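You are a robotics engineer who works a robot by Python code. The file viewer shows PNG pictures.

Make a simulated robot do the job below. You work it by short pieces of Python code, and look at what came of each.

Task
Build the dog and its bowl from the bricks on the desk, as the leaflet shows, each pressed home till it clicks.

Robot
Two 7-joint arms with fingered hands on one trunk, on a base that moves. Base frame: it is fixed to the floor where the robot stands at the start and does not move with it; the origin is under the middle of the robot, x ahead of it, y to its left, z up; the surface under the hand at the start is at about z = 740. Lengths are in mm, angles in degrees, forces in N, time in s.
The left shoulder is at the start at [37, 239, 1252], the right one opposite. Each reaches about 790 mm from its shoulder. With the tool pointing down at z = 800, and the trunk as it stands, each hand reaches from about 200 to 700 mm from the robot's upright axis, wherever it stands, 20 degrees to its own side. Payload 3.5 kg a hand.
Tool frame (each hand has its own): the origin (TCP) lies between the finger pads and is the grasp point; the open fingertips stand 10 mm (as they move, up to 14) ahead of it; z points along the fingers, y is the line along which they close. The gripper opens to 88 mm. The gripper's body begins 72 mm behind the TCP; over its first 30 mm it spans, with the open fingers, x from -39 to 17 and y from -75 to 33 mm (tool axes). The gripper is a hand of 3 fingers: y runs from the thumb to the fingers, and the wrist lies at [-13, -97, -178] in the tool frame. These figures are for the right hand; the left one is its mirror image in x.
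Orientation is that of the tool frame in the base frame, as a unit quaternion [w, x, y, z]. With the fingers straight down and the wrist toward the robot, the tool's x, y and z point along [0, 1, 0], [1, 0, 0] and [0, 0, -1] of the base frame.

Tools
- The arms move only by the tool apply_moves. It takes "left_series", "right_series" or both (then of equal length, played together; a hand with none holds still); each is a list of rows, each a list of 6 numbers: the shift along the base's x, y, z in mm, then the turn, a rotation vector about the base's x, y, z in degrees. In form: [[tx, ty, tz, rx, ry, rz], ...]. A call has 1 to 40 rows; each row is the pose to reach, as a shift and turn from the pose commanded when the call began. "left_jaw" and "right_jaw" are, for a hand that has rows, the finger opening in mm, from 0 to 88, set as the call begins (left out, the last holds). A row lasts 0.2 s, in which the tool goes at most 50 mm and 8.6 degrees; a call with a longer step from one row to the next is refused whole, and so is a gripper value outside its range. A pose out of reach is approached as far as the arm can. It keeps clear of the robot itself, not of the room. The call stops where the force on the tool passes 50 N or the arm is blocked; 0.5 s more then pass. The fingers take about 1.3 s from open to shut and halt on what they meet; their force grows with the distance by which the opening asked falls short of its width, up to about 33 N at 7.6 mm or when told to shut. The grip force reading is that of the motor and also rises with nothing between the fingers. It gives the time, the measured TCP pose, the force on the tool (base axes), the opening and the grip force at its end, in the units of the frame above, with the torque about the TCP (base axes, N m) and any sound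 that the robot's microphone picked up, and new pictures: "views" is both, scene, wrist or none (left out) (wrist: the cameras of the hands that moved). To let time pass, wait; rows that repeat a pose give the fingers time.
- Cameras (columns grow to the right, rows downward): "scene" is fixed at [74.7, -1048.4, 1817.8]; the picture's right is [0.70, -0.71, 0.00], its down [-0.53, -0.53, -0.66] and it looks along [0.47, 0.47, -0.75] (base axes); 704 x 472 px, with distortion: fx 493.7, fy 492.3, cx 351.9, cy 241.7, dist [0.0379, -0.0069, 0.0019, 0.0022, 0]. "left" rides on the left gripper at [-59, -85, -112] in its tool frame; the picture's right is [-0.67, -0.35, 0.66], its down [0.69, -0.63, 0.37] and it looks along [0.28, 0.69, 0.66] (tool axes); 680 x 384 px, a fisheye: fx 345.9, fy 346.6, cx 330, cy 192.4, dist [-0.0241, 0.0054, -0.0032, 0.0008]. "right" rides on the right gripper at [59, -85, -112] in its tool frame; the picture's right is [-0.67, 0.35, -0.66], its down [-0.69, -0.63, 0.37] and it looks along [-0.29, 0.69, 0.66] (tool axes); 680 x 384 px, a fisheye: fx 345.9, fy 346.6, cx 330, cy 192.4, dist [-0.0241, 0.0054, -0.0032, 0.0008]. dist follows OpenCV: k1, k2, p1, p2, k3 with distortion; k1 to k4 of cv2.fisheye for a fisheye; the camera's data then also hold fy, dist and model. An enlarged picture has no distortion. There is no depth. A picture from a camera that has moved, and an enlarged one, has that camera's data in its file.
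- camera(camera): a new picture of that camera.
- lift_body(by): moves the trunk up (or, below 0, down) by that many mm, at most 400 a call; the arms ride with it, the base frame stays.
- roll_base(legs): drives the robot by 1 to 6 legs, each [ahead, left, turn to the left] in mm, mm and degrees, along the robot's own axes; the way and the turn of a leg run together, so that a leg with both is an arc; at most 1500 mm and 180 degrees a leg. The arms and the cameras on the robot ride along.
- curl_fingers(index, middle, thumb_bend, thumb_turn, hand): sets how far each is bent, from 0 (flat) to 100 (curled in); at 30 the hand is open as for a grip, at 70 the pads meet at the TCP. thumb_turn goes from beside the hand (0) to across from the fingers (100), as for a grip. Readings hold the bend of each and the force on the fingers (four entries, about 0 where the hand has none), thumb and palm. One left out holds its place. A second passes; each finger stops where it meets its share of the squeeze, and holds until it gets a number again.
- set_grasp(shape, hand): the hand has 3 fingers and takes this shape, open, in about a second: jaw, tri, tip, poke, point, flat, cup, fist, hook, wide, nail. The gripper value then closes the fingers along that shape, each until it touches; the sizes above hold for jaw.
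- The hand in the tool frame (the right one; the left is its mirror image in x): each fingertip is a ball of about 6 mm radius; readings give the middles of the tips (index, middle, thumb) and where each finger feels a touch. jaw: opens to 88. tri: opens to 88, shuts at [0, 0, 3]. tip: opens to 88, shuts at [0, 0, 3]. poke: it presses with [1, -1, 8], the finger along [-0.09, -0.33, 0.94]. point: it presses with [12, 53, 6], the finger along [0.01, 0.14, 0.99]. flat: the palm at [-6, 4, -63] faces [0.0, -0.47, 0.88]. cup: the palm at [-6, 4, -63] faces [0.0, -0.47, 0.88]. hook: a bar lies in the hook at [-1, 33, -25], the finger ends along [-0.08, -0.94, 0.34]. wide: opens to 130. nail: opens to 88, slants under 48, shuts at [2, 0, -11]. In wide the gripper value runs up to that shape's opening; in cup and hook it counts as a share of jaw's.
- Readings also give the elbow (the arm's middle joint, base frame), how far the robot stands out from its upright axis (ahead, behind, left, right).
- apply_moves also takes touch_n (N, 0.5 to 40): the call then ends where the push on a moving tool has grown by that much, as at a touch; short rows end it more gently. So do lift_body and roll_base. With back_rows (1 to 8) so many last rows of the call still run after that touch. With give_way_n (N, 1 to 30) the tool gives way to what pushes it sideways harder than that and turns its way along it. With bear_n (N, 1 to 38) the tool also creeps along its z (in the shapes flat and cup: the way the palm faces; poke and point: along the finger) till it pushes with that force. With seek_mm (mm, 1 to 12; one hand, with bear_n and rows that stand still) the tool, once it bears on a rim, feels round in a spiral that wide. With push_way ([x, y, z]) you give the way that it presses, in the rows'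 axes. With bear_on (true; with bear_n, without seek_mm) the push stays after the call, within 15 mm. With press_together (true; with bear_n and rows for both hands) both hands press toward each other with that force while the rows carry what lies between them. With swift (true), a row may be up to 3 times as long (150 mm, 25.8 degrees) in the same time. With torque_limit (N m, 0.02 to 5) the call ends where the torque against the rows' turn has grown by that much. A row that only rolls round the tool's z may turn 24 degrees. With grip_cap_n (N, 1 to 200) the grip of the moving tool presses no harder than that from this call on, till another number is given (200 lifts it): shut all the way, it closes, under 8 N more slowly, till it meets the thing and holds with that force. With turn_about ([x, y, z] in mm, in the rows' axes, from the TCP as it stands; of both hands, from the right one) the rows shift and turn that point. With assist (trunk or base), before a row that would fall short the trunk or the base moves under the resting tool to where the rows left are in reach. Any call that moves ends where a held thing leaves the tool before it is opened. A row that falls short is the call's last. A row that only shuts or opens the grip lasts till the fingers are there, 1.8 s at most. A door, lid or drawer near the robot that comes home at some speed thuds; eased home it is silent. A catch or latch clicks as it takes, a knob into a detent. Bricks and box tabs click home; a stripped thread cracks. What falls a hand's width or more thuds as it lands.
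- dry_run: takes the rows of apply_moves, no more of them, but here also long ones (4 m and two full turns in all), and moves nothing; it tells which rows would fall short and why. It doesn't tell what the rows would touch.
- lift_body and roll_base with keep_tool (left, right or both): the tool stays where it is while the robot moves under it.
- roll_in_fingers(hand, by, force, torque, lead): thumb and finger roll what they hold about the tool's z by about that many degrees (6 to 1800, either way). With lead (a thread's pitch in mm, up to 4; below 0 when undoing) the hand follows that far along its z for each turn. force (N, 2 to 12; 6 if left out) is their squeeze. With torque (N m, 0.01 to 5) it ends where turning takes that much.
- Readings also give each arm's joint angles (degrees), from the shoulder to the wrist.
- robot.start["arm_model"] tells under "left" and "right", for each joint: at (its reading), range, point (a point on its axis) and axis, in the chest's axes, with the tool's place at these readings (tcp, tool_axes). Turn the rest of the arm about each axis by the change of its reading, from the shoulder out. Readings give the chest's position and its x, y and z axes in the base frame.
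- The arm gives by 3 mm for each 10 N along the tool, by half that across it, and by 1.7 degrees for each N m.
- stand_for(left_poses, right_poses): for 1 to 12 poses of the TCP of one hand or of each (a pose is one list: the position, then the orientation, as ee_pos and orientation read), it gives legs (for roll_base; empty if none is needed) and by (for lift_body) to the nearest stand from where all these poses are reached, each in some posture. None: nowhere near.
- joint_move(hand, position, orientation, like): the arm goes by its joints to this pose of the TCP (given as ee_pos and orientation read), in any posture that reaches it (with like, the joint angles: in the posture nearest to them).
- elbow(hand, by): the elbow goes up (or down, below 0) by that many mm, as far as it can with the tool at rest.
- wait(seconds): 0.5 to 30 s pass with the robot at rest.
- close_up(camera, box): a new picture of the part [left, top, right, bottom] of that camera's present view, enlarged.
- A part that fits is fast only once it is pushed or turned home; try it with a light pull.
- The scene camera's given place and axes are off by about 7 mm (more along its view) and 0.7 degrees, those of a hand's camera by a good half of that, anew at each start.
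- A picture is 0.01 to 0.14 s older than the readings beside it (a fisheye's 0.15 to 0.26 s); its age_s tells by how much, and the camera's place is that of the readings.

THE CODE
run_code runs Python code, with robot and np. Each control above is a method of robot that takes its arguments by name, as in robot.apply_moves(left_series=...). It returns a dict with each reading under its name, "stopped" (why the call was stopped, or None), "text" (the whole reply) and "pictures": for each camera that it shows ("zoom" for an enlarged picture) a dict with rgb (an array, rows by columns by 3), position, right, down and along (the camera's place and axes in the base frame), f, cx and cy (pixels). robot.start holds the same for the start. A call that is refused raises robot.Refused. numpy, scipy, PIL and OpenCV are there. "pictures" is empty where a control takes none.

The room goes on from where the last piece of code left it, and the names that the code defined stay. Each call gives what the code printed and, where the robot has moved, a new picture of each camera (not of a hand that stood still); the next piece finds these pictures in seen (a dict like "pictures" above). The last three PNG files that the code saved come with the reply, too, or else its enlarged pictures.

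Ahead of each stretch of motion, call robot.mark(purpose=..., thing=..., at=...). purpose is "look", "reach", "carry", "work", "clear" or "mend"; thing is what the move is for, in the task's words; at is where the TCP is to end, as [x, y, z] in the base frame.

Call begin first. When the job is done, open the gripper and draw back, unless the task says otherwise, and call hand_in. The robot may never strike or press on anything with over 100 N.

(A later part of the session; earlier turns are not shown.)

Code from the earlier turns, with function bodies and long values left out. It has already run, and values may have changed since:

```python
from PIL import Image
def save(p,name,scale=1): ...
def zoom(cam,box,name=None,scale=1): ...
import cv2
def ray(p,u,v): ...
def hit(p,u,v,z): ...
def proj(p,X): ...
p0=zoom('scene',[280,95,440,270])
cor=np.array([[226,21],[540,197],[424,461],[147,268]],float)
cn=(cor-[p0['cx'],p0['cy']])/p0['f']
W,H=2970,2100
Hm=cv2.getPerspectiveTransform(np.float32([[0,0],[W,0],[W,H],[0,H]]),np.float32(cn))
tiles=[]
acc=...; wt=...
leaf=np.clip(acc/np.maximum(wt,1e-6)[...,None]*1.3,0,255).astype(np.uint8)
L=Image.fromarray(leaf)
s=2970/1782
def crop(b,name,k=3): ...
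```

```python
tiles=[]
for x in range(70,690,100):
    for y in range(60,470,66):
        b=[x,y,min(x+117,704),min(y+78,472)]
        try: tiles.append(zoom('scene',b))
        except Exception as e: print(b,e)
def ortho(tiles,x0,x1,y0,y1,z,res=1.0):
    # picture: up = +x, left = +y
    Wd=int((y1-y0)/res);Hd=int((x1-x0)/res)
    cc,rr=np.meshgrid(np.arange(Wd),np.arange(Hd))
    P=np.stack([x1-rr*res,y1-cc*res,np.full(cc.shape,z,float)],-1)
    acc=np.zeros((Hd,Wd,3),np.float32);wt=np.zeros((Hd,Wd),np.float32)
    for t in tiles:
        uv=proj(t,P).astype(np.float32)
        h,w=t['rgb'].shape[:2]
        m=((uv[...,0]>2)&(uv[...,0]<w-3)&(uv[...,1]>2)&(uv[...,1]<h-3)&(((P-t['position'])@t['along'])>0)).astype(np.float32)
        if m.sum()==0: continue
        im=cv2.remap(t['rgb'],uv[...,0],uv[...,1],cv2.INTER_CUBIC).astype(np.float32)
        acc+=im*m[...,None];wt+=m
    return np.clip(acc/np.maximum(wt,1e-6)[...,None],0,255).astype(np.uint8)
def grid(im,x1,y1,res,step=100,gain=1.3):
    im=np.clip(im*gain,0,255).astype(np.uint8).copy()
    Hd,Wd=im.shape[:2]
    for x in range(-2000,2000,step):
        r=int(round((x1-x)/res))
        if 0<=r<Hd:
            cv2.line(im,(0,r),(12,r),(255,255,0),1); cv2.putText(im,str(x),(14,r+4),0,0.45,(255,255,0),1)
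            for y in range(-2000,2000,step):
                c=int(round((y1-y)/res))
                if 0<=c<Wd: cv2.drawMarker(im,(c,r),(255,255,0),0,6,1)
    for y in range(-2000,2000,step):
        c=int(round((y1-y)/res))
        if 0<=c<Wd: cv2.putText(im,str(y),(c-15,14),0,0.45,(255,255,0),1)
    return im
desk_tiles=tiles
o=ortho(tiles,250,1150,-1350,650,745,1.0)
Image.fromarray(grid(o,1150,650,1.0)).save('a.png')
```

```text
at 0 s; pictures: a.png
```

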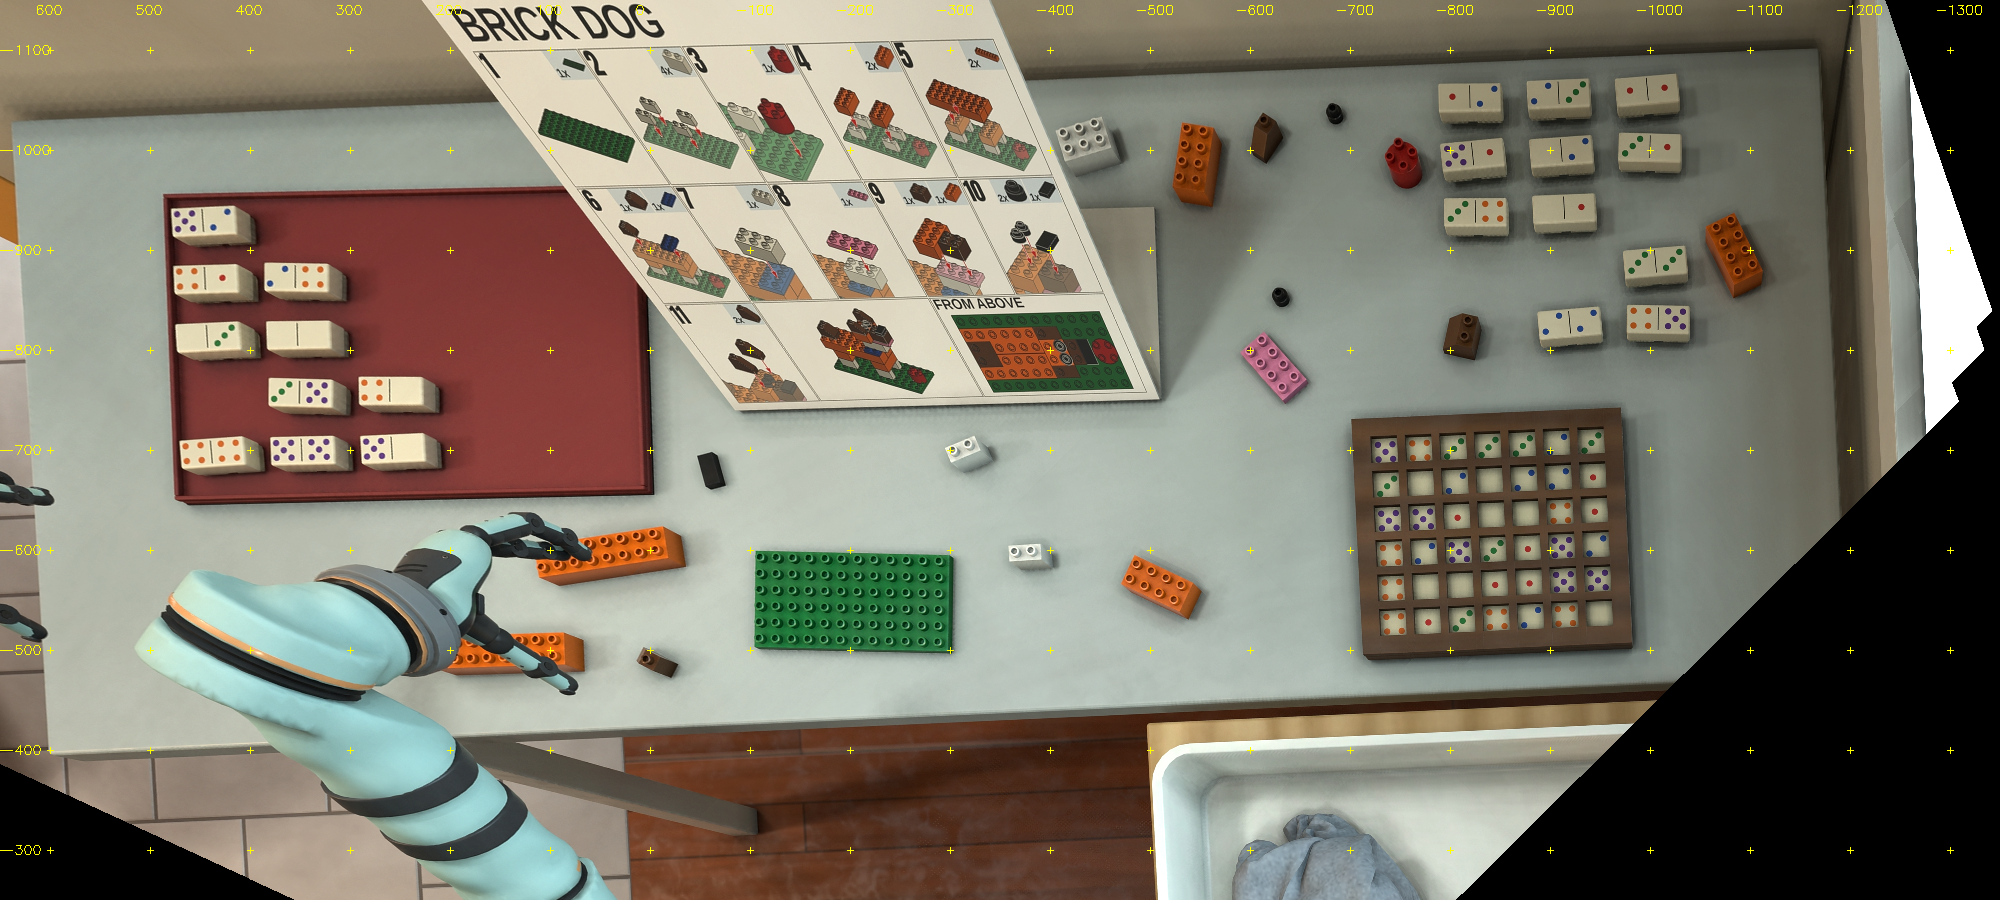

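```python
ltiles=[];rtiles=[]
for x in range(0,680,130):
    for y in range(0,384,74):
        b=[x,y,min(x+170,680),min(y+96,384)]
        for cam,T in(('left',ltiles),('right',rtiles)):
            try: T.append(zoom(cam,b))
            except Exception as e: print(cam,b,e)
print({k:v for k,v in ltiles[0].items() if k!='rgb'},ltiles[0]['rgb'].shape)
o=ortho(ltiles,250,1150,-400,750,745,0.8)
Image.fromarray(grid(o,1150,750,0.8)).save('a.png')
o=ortho(rtiles,250,1150,-1000,400,745,0.8)
Image.fromarray(grid(o,1150,400,0.8)).save('b.png')
```

```text
{'position': array([ 348.7,  120.9, 1129.1]), 'right': array([-0.3491, -0.6698, -0.6553]), 'down': array([-0.6299,  0.6854, -0.3652]), 'along': array([ 0.6938,  0.2853, -0.6613]), 'f': 371.0, 'cx': 795.4, 'cy': 795.4, 'age_s': 0.189} (680, 680, 3)
at 0 s; pictures: a.png, b.png
```

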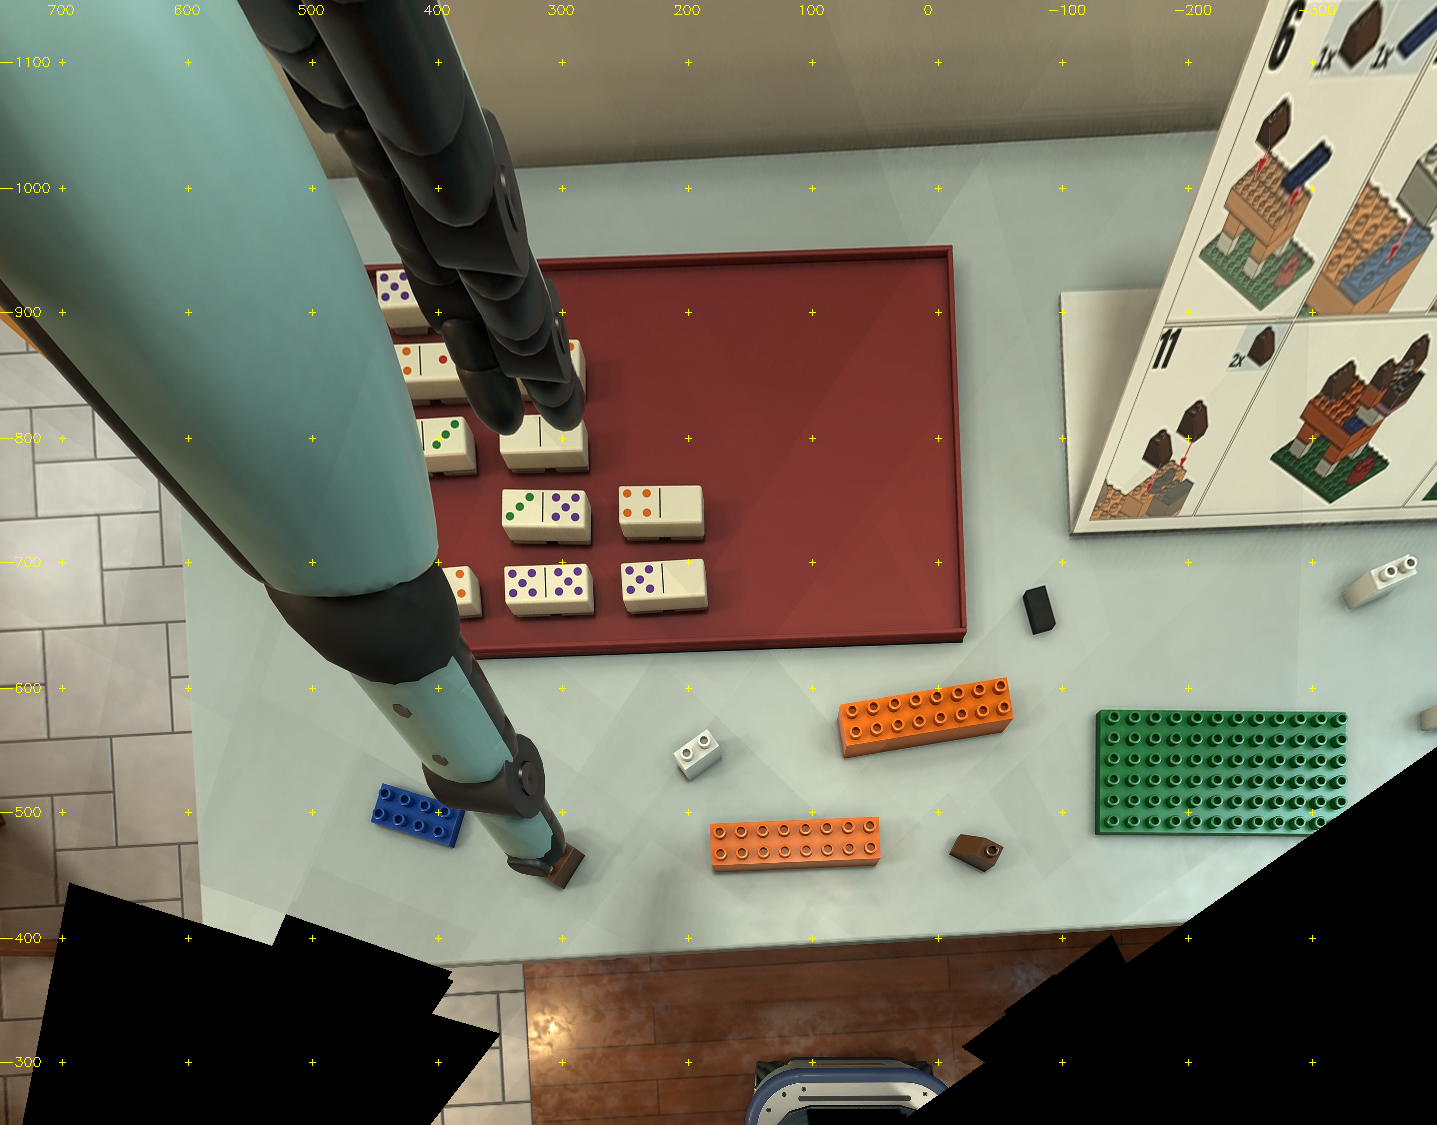

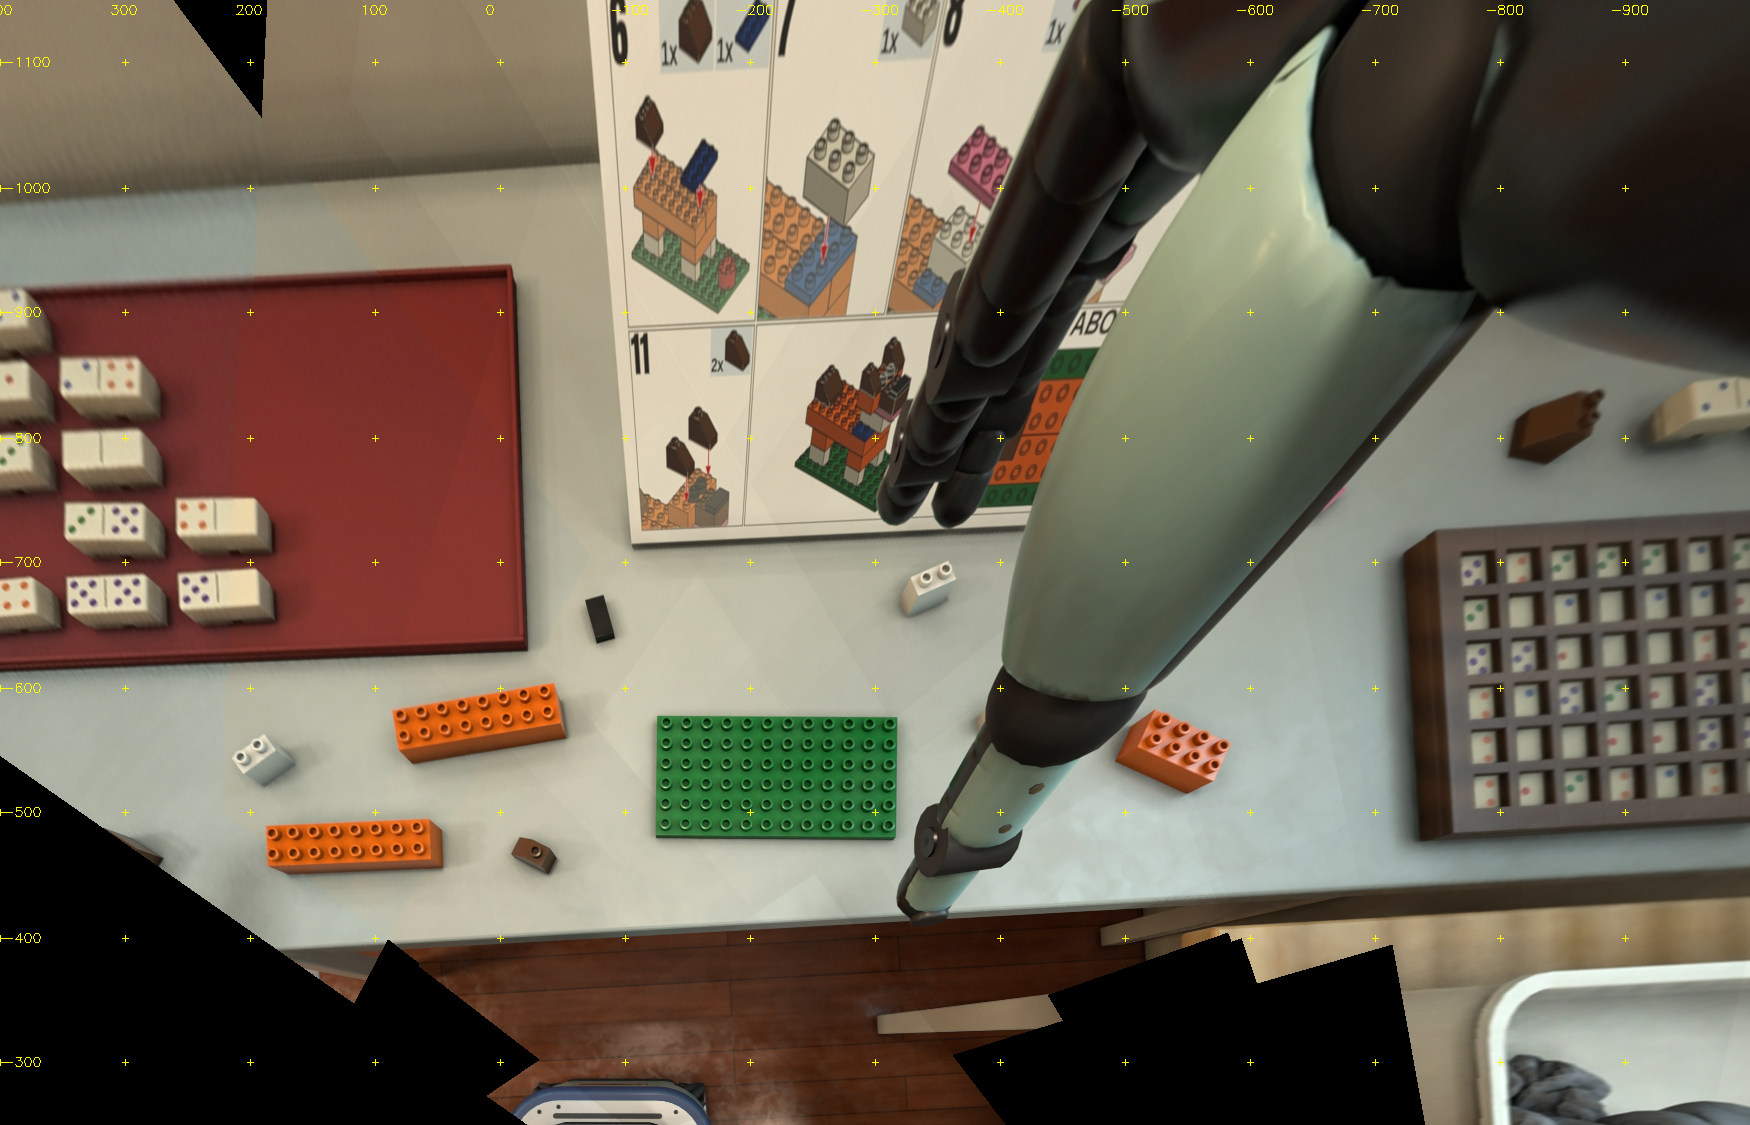

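```python
o=ortho(rtiles,300,800,100,700,745,0.5)
Image.fromarray(grid(o,800,700,0.5)).save('a.png')
zoom('scene',[0,170,340,472],'b.png',2)
zoom('scene',[380,160,470,250],'c.png',1.5)
```

```text
at 0 s; pictures: a.png, b.png, c.png
```

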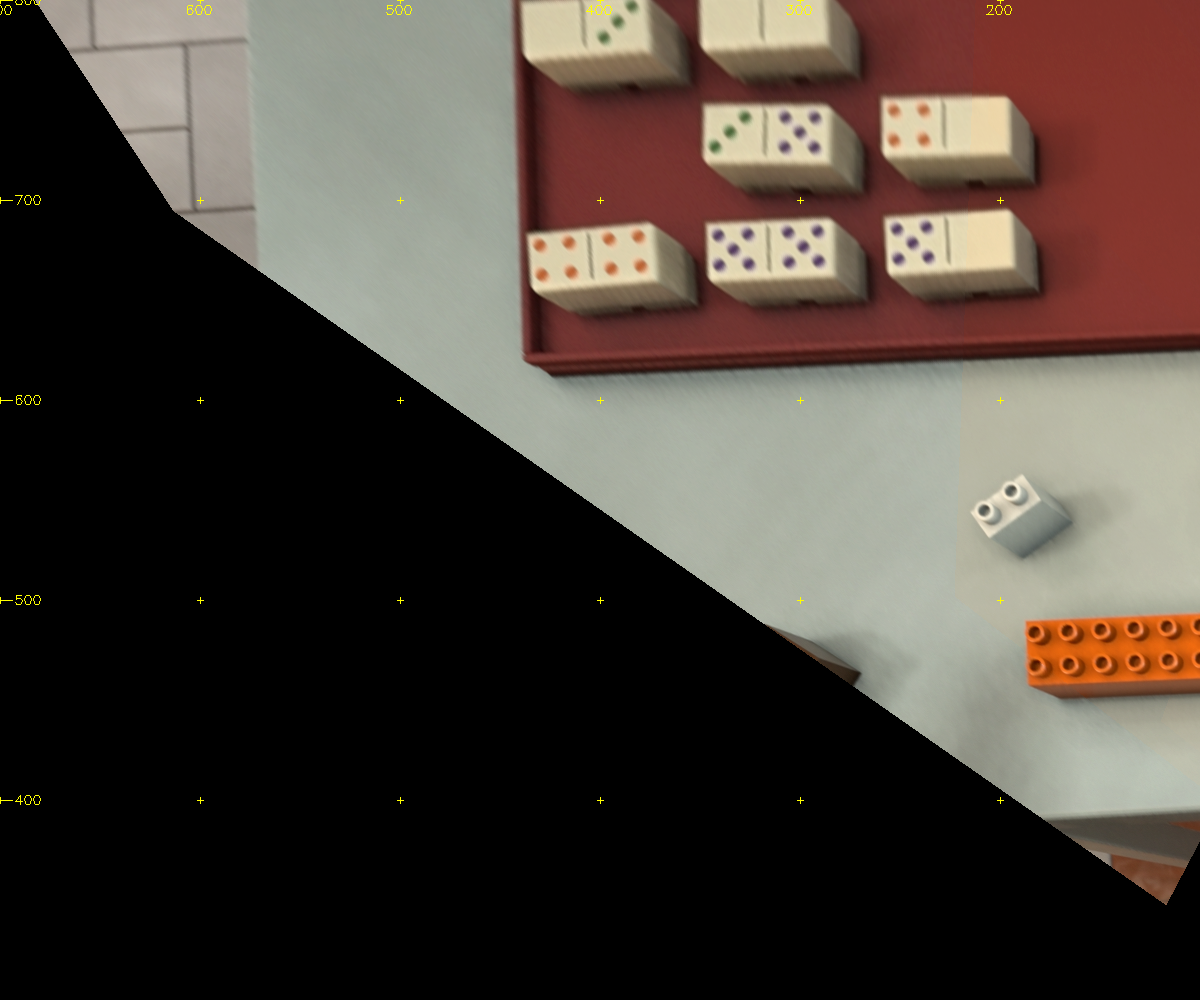

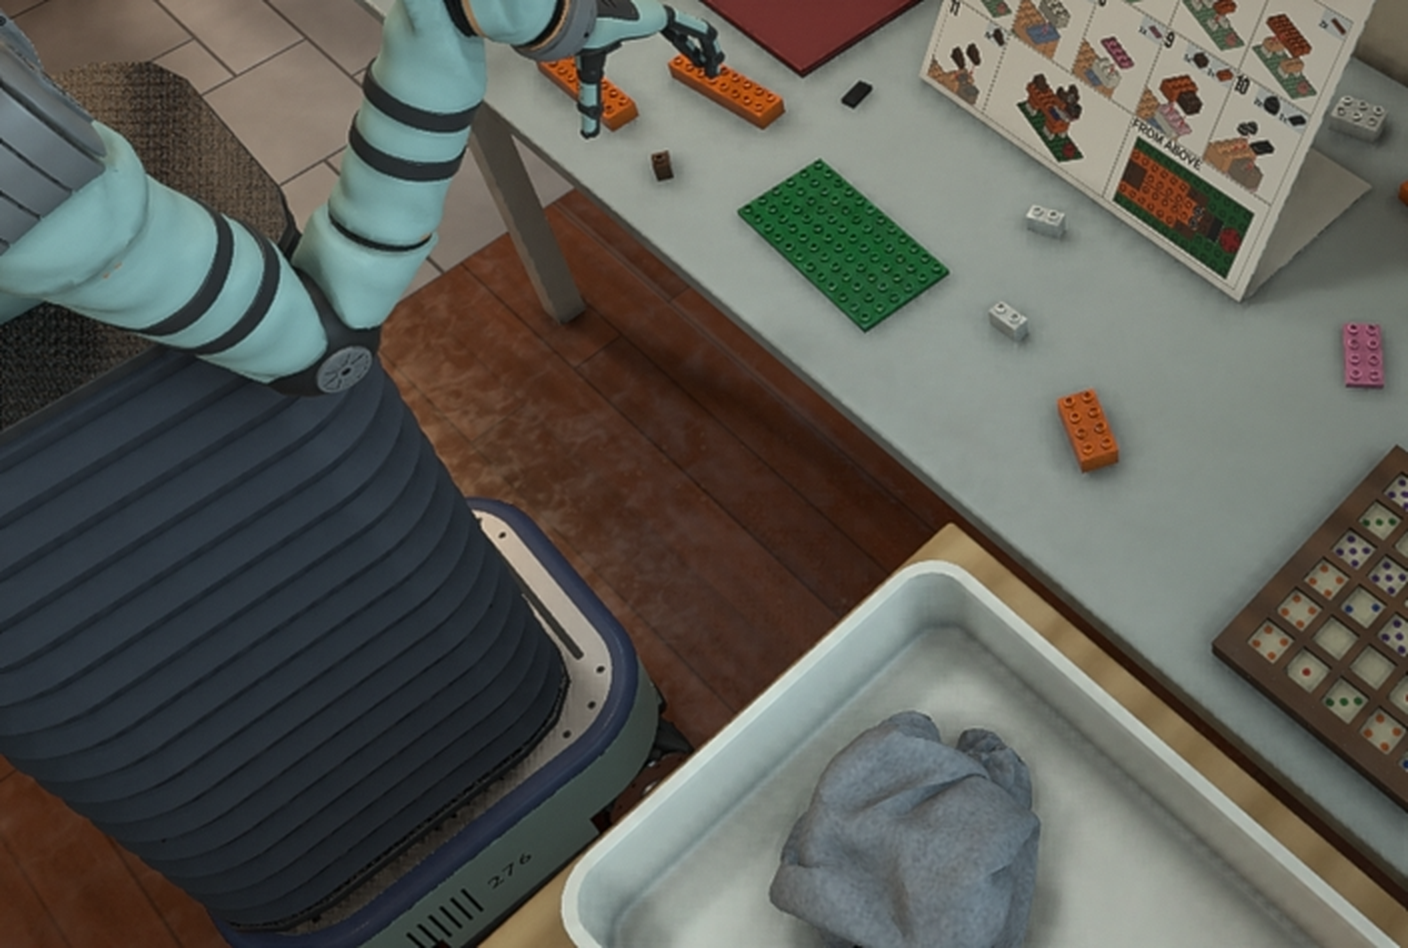

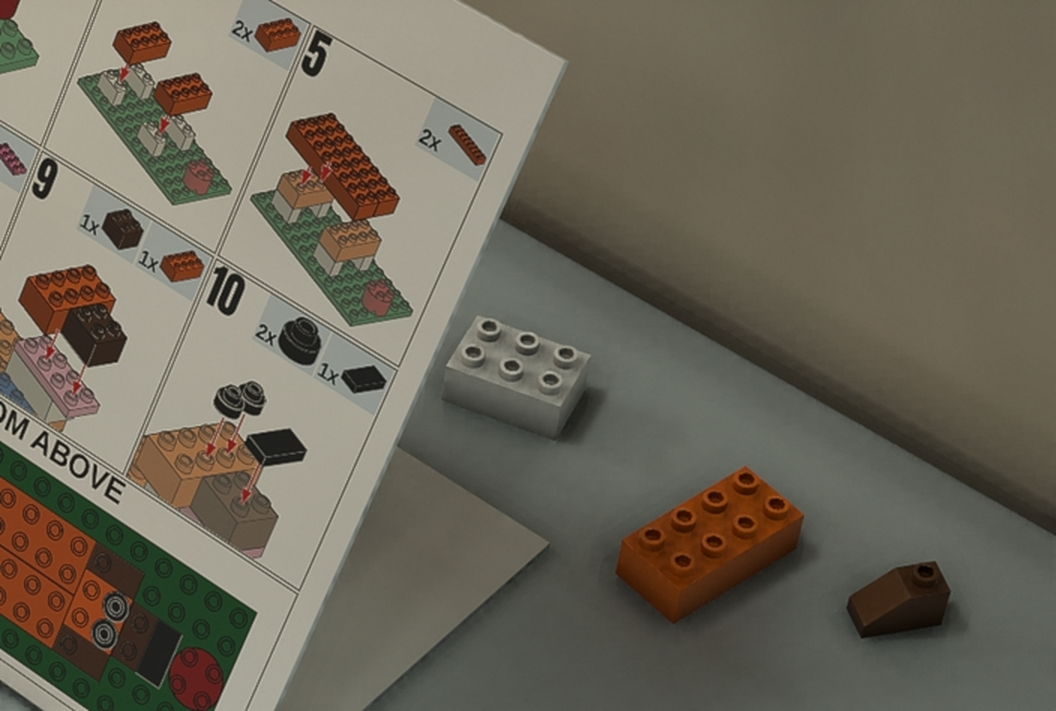

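```python
from scipy.spatial.transform import Rotation as Rot
R0=np.array([[0,1,0],[1,0,0],[0,0,-1]],float).T
def Rz(a): return Rot.from_euler('z',a,degrees=True).as_matrix()
def quat(R):
    q=Rot.from_matrix(R).as_quat(); return [q[3],q[0],q[1],q[2]]
def Rq(q): return Rot.from_quat([q[1],q[2],q[3],q[0]]).as_matrix()
def pose(x,y,z,yaw,R=None): 
    return [x,y,z]+[float(v) for v in quat(Rz(yaw)@(R0 if R is None else R))]
T={'plate':[pose(528,-160,755,0),pose(528,-300,850,0)],
'red':[pose(965,-775,752,-30)],
'or_far':[pose(875,-1105,752,-70)],
'eye':[pose(1015,-705,748,-20)],
'w23':[pose(980,-460,752,10)],
'w23b':[pose(980,-460,752,100)],
'behind':[pose(980,-300,752,0)],
'slope':[pose(790,-832,752,-20)],
}
for k,v in T.items():
    r=robot.stand_for(right_poses=v); print(k,r['text'])
r=robot.stand_for(right_poses=sum([T[k] for k in ['plate','red','eye','w23','slope']],[])); print(r)
r=robot.stand_for(right_poses=sum([T[k] for k in ['plate','red','eye','w23','slope','or_far']],[])); print(r['text'])
```

```text
plate legs: []
by: -100.0
red legs: [[300.0, -375.0, 0.0]]
by: -200.0
or_far legs: None
by: None
eye legs: [[225.0, -300.0, 0.0], [0.0, 0.0, 15.0]]
by: -300.0
w23 legs: [[225.0, -225.0, 0.0], [0.0, 0.0, 15.0]]
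by: -300.0
w23b legs: None
by: None
behind legs: [[225.0, -75.0, 0.0], [0.0, 0.0, 15.0]]
by: -300.0
slope legs: [[225.0, -225.0, 0.0]]
by: -300.0
{'stopped': None, 'text': 'legs: None\nby: None', 'legs': None, 'by': None, 'pictures': {}}
legs: None
by: None
at 0 s; pictures: scene
```

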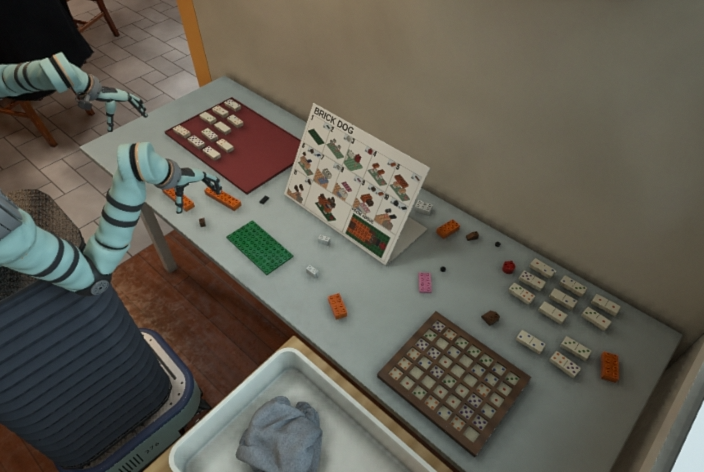

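```python
r=robot.dry_run(right_series=[[160,-190,-150,0,0,0],[166,-196,-252,0,0,0]])
print(r)
a=zoom('right',[330,250,560,384],'a.png',2)
b=zoom('right',[0,150,330,384],'b.png',2)
def rel(p,stand):
    x0,y0,h=stand
    R=Rz(-h); P=R@(np.array(p[:3],float)-[x0,y0,0])
    return [float(v) for v in P]+[float(v) for v in quat(R@Rq(p[3:]))]
for st in [(260,-320,0),(260,-300,15),(150,-220,0)]:
    for yaw in (-45,0,45,90):
        for z in (760,850):
            r=robot.stand_for(right_poses=[rel(pose(528,-230,z,yaw),st)])
            print(st,yaw,z,r['legs'],r['by'])
```

```text
{'stopped': None, 'text': 'every row is in reach\nright fingertips at the last pose, as now bent (base frame): [[617.0, -394.0, 753.0], [618.0, -408.0, 752.0], [518.0, -399.0, 754.0]]', 'every row is in reach': '', 'right fingertips at the last pose, as now bent (base frame)': [[617.0, -394.0, 753.0], [618.0, -408.0, 752.0], [518.0, -399.0, 754.0]], 'pictures': {}}
(260, -320, 0) -45 760 [[0.0, 75.0, 0.0]] 0.0
(260, -320, 0) -45 850 [] -100.0
(260, -320, 0) 0 760 [] 0.0
(260, -320, 0) 0 850 [] 0.0
(260, -320, 0) 45 760 [] 0.0
(260, -320, 0) 45 850 [] 0.0
(260, -320, 0) 90 760 [] 0.0
(260, -320, 0) 90 850 [] 0.0
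(260, -300, 15) -45 760 [[0.0, 75.0, 0.0]] 0.0
(260, -300, 15) -45 850 [] -100.0
(260, -300, 15) 0 760 [] 0.0
(260, -300, 15) 0 850 [] 0.0
(260, -300, 15) 45 760 [] 0.0
(260, -300, 15) 45 850 [] 0.0
(260, -300, 15) 90 760 [] 0.0
(260, -300, 15) 90 850 [] 0.0
(150, -220, 0) -45 760 [] -100.0
(150, -220, 0) -45 850 [] 0.0
(150, -220, 0) 0 760 [] 0.0
(150, -220, 0) 0 850 [] 0.0
(150, -220, 0) 45 760 [] 0.0
(150, -220, 0) 45 850 [] 0.0
(150, -220, 0) 90 760 [] -100.0
(150, -220, 0) 90 850 [] 0.0
at 0 s; pictures: scene, a.png, b.png
```

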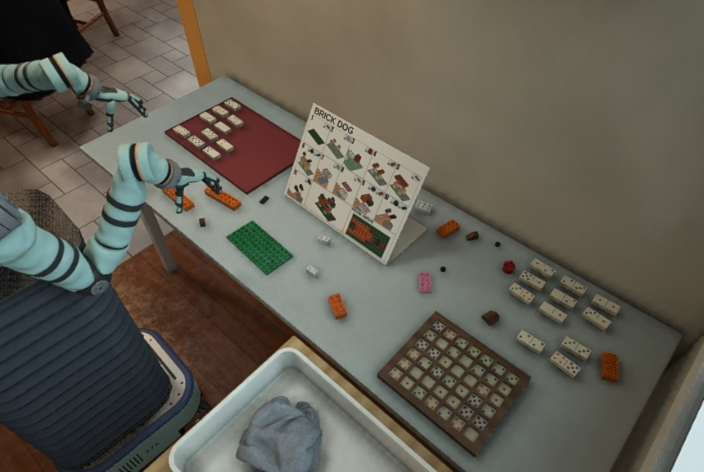

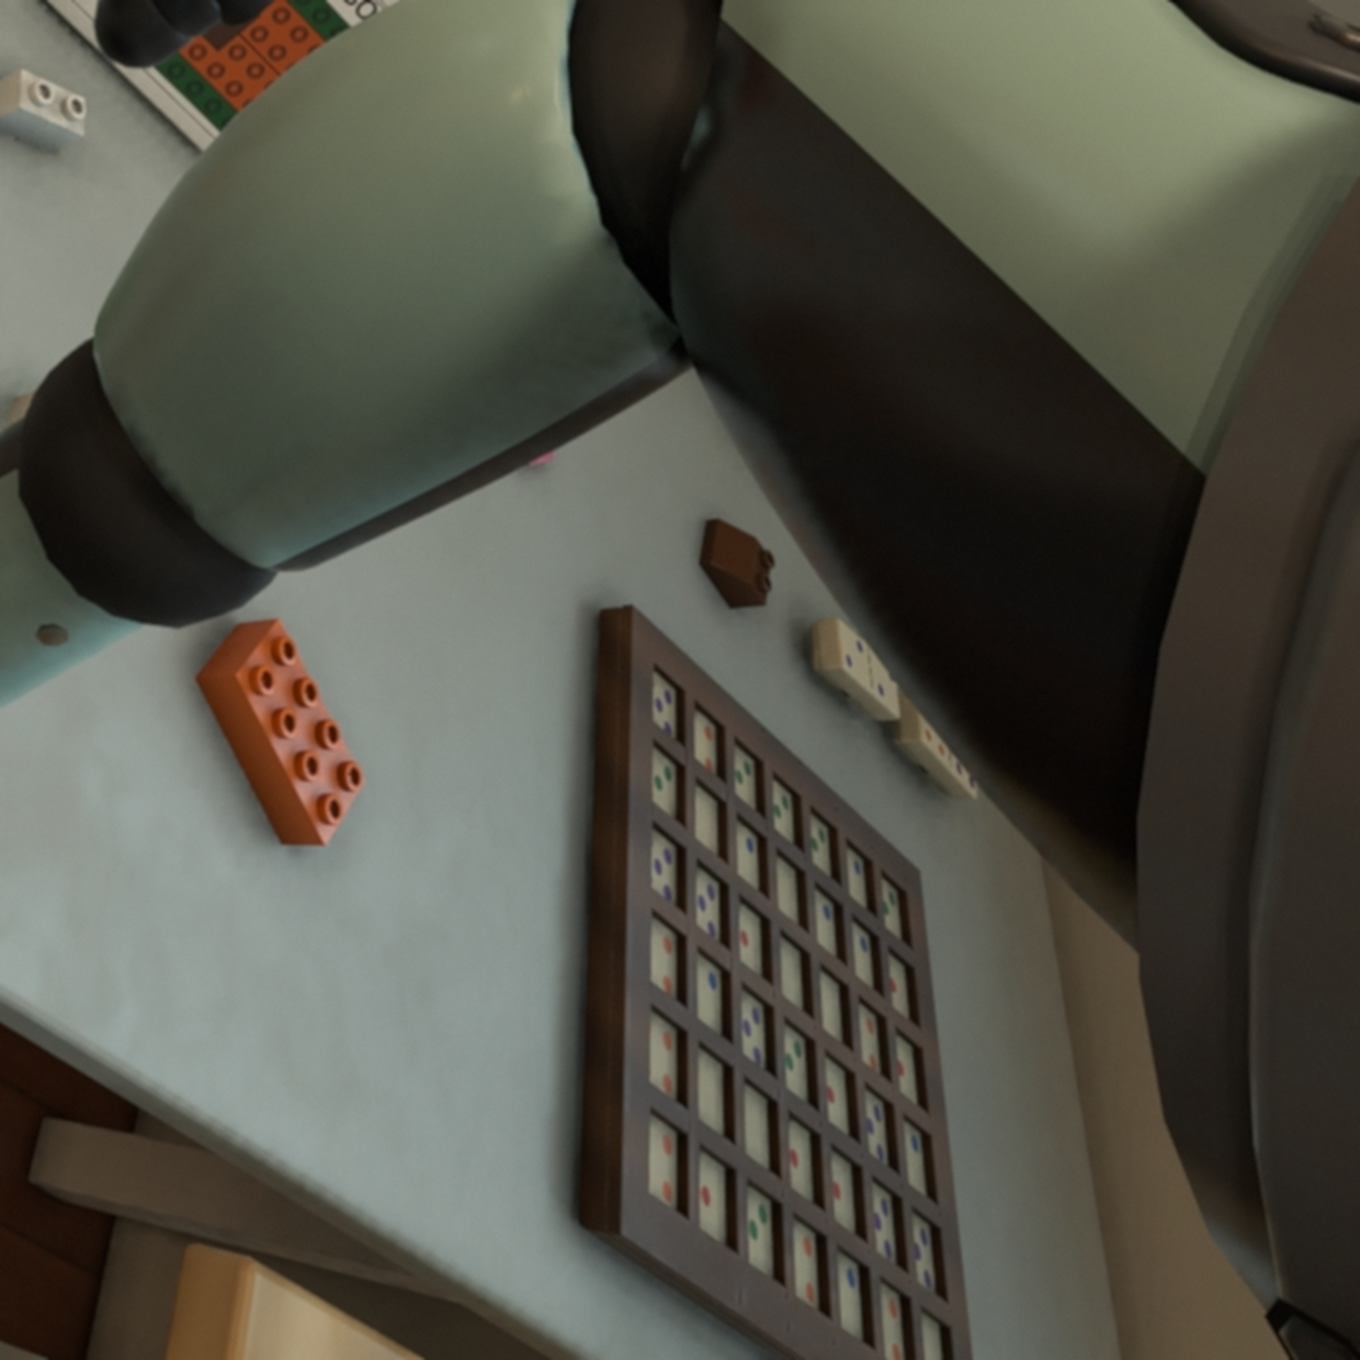

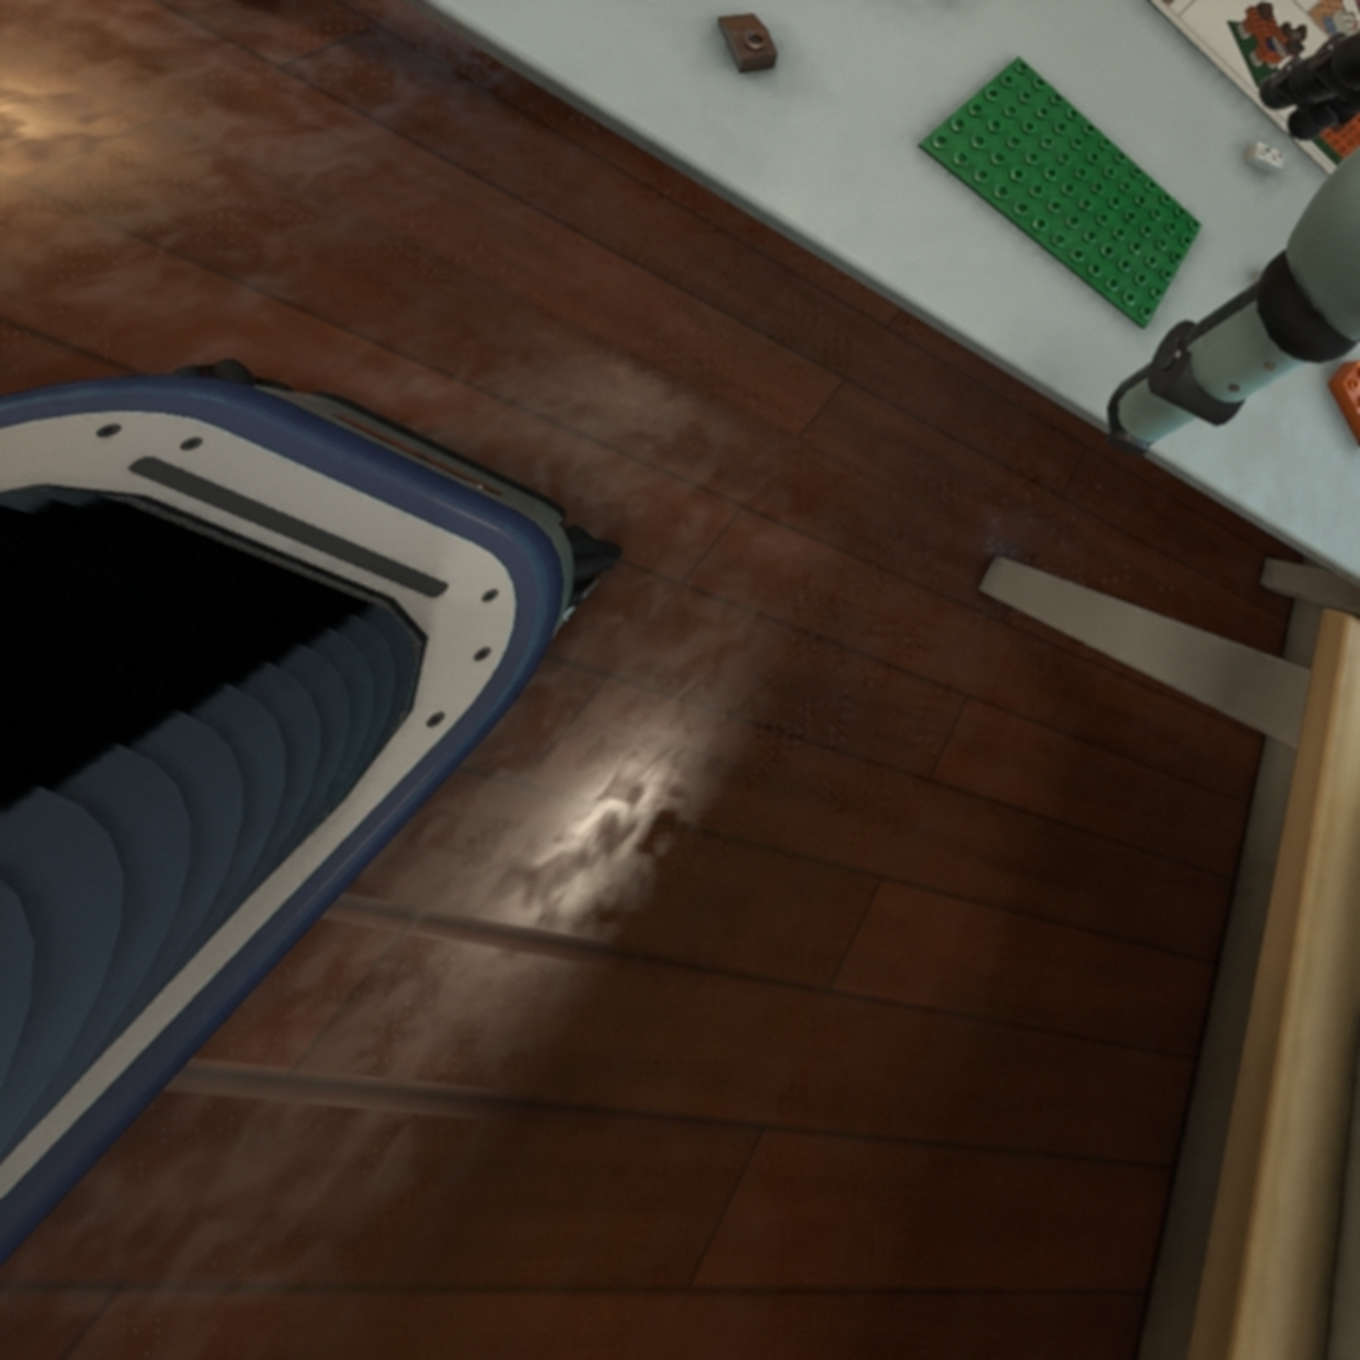

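```python
FE=dict(fx=345.9,fy=346.6,cx=330,cy=192.4,k=[-0.0241,0.0054,-0.0032,0.0008])
def raw_px(cam,p,X):
    d=np.asarray(X,float)-p['position']
    x,y,z=d@p['right'],d@p['down'],d@p['along']
    if cam=='scene':
        a,b=x/z,y/z;r2=a*a+b*b;k=1+0.0379*r2-0.0069*r2*r2
        return np.stack([351.9+493.7*(a*k+2*0.0019*a*b+0.0022*(r2+2*a*a)),241.7+492.3*(b*k+0.0019*(r2+2*b*b)+2*0.0022*a*b)],-1)
    r=np.hypot(x,y);th=np.arctan2(r,z);k=FE['k']
    td=th*(1+k[0]*th**2+k[1]*th**4+k[2]*th**6+k[3]*th**8)
    return np.stack([FE['cx']+FE['fx']*td*x/r,FE['cy']+FE['fy']*td*y/r],-1)
def look(cam,X,rad,name=None,scale=1):
    p=robot.camera(camera=cam)['pictures'][cam]
    X=np.asarray(X,float)
    c=raw_px(cam,p,X); dist=np.linalg.norm(X-p['position'])
    h=(493 if cam=='scene' else 346)*rad/dist
    Wd,Hd=(704,472) if cam=='scene' else (680,384)
    hv=h*(0.67 if cam=='scene' else 1)
    b=[max(0,c[0]-h),max(0,c[1]-hv),min(Wd,c[0]+h),min(Hd,c[1]+hv)]
    return zoom(cam,[float(round(v)) for v in b],name,scale)
a=look('left',[475,115,750],75,'a.png',2)
b=look('right',[528,-222,748],115,'b.png',2)
c=look('left',[575,10,750],75,'c.png',2)
for p in (a,b,c): print({k:v for k,v in p.items() if k!='rgb'},p['rgb'].shape)
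```

```text
{'position': array([ 348.7,  120.9, 1129.1]), 'right': array([-0.3491, -0.6698, -0.6553]), 'down': array([-0.6299,  0.6854, -0.3652]), 'along': array([ 0.6938,  0.2853, -0.6613]), 'f': 1141.8, 'cx': -429.7, 'cy': 122.0, 'age_s': 0.189} (680, 680, 3)
{'position': array([ 319.2, -143.8, 1117.3]), 'right': array([ 0.349 , -0.6696,  0.6556]), 'down': array([-0.6303, -0.6855, -0.3645]), 'along': array([ 0.6935, -0.286 , -0.6612]), 'f': 1062.1, 'cx': 689.3, 'cy': 165.0, 'age_s': 0.18} (680, 680, 3)
{'position': array([ 348.7,  120.9, 1129.1]), 'right': array([-0.3491, -0.6698, -0.6553]), 'down': array([-0.6299,  0.6854, -0.3652]), 'along': array([ 0.6938,  0.2853, -0.6613]), 'f': 1252.7, 'cx': -530.7, 'cy': 645.1, 'age_s': 0.189} (680, 680, 3)
at 0 s; pictures: a.png, b.png, c.png
```

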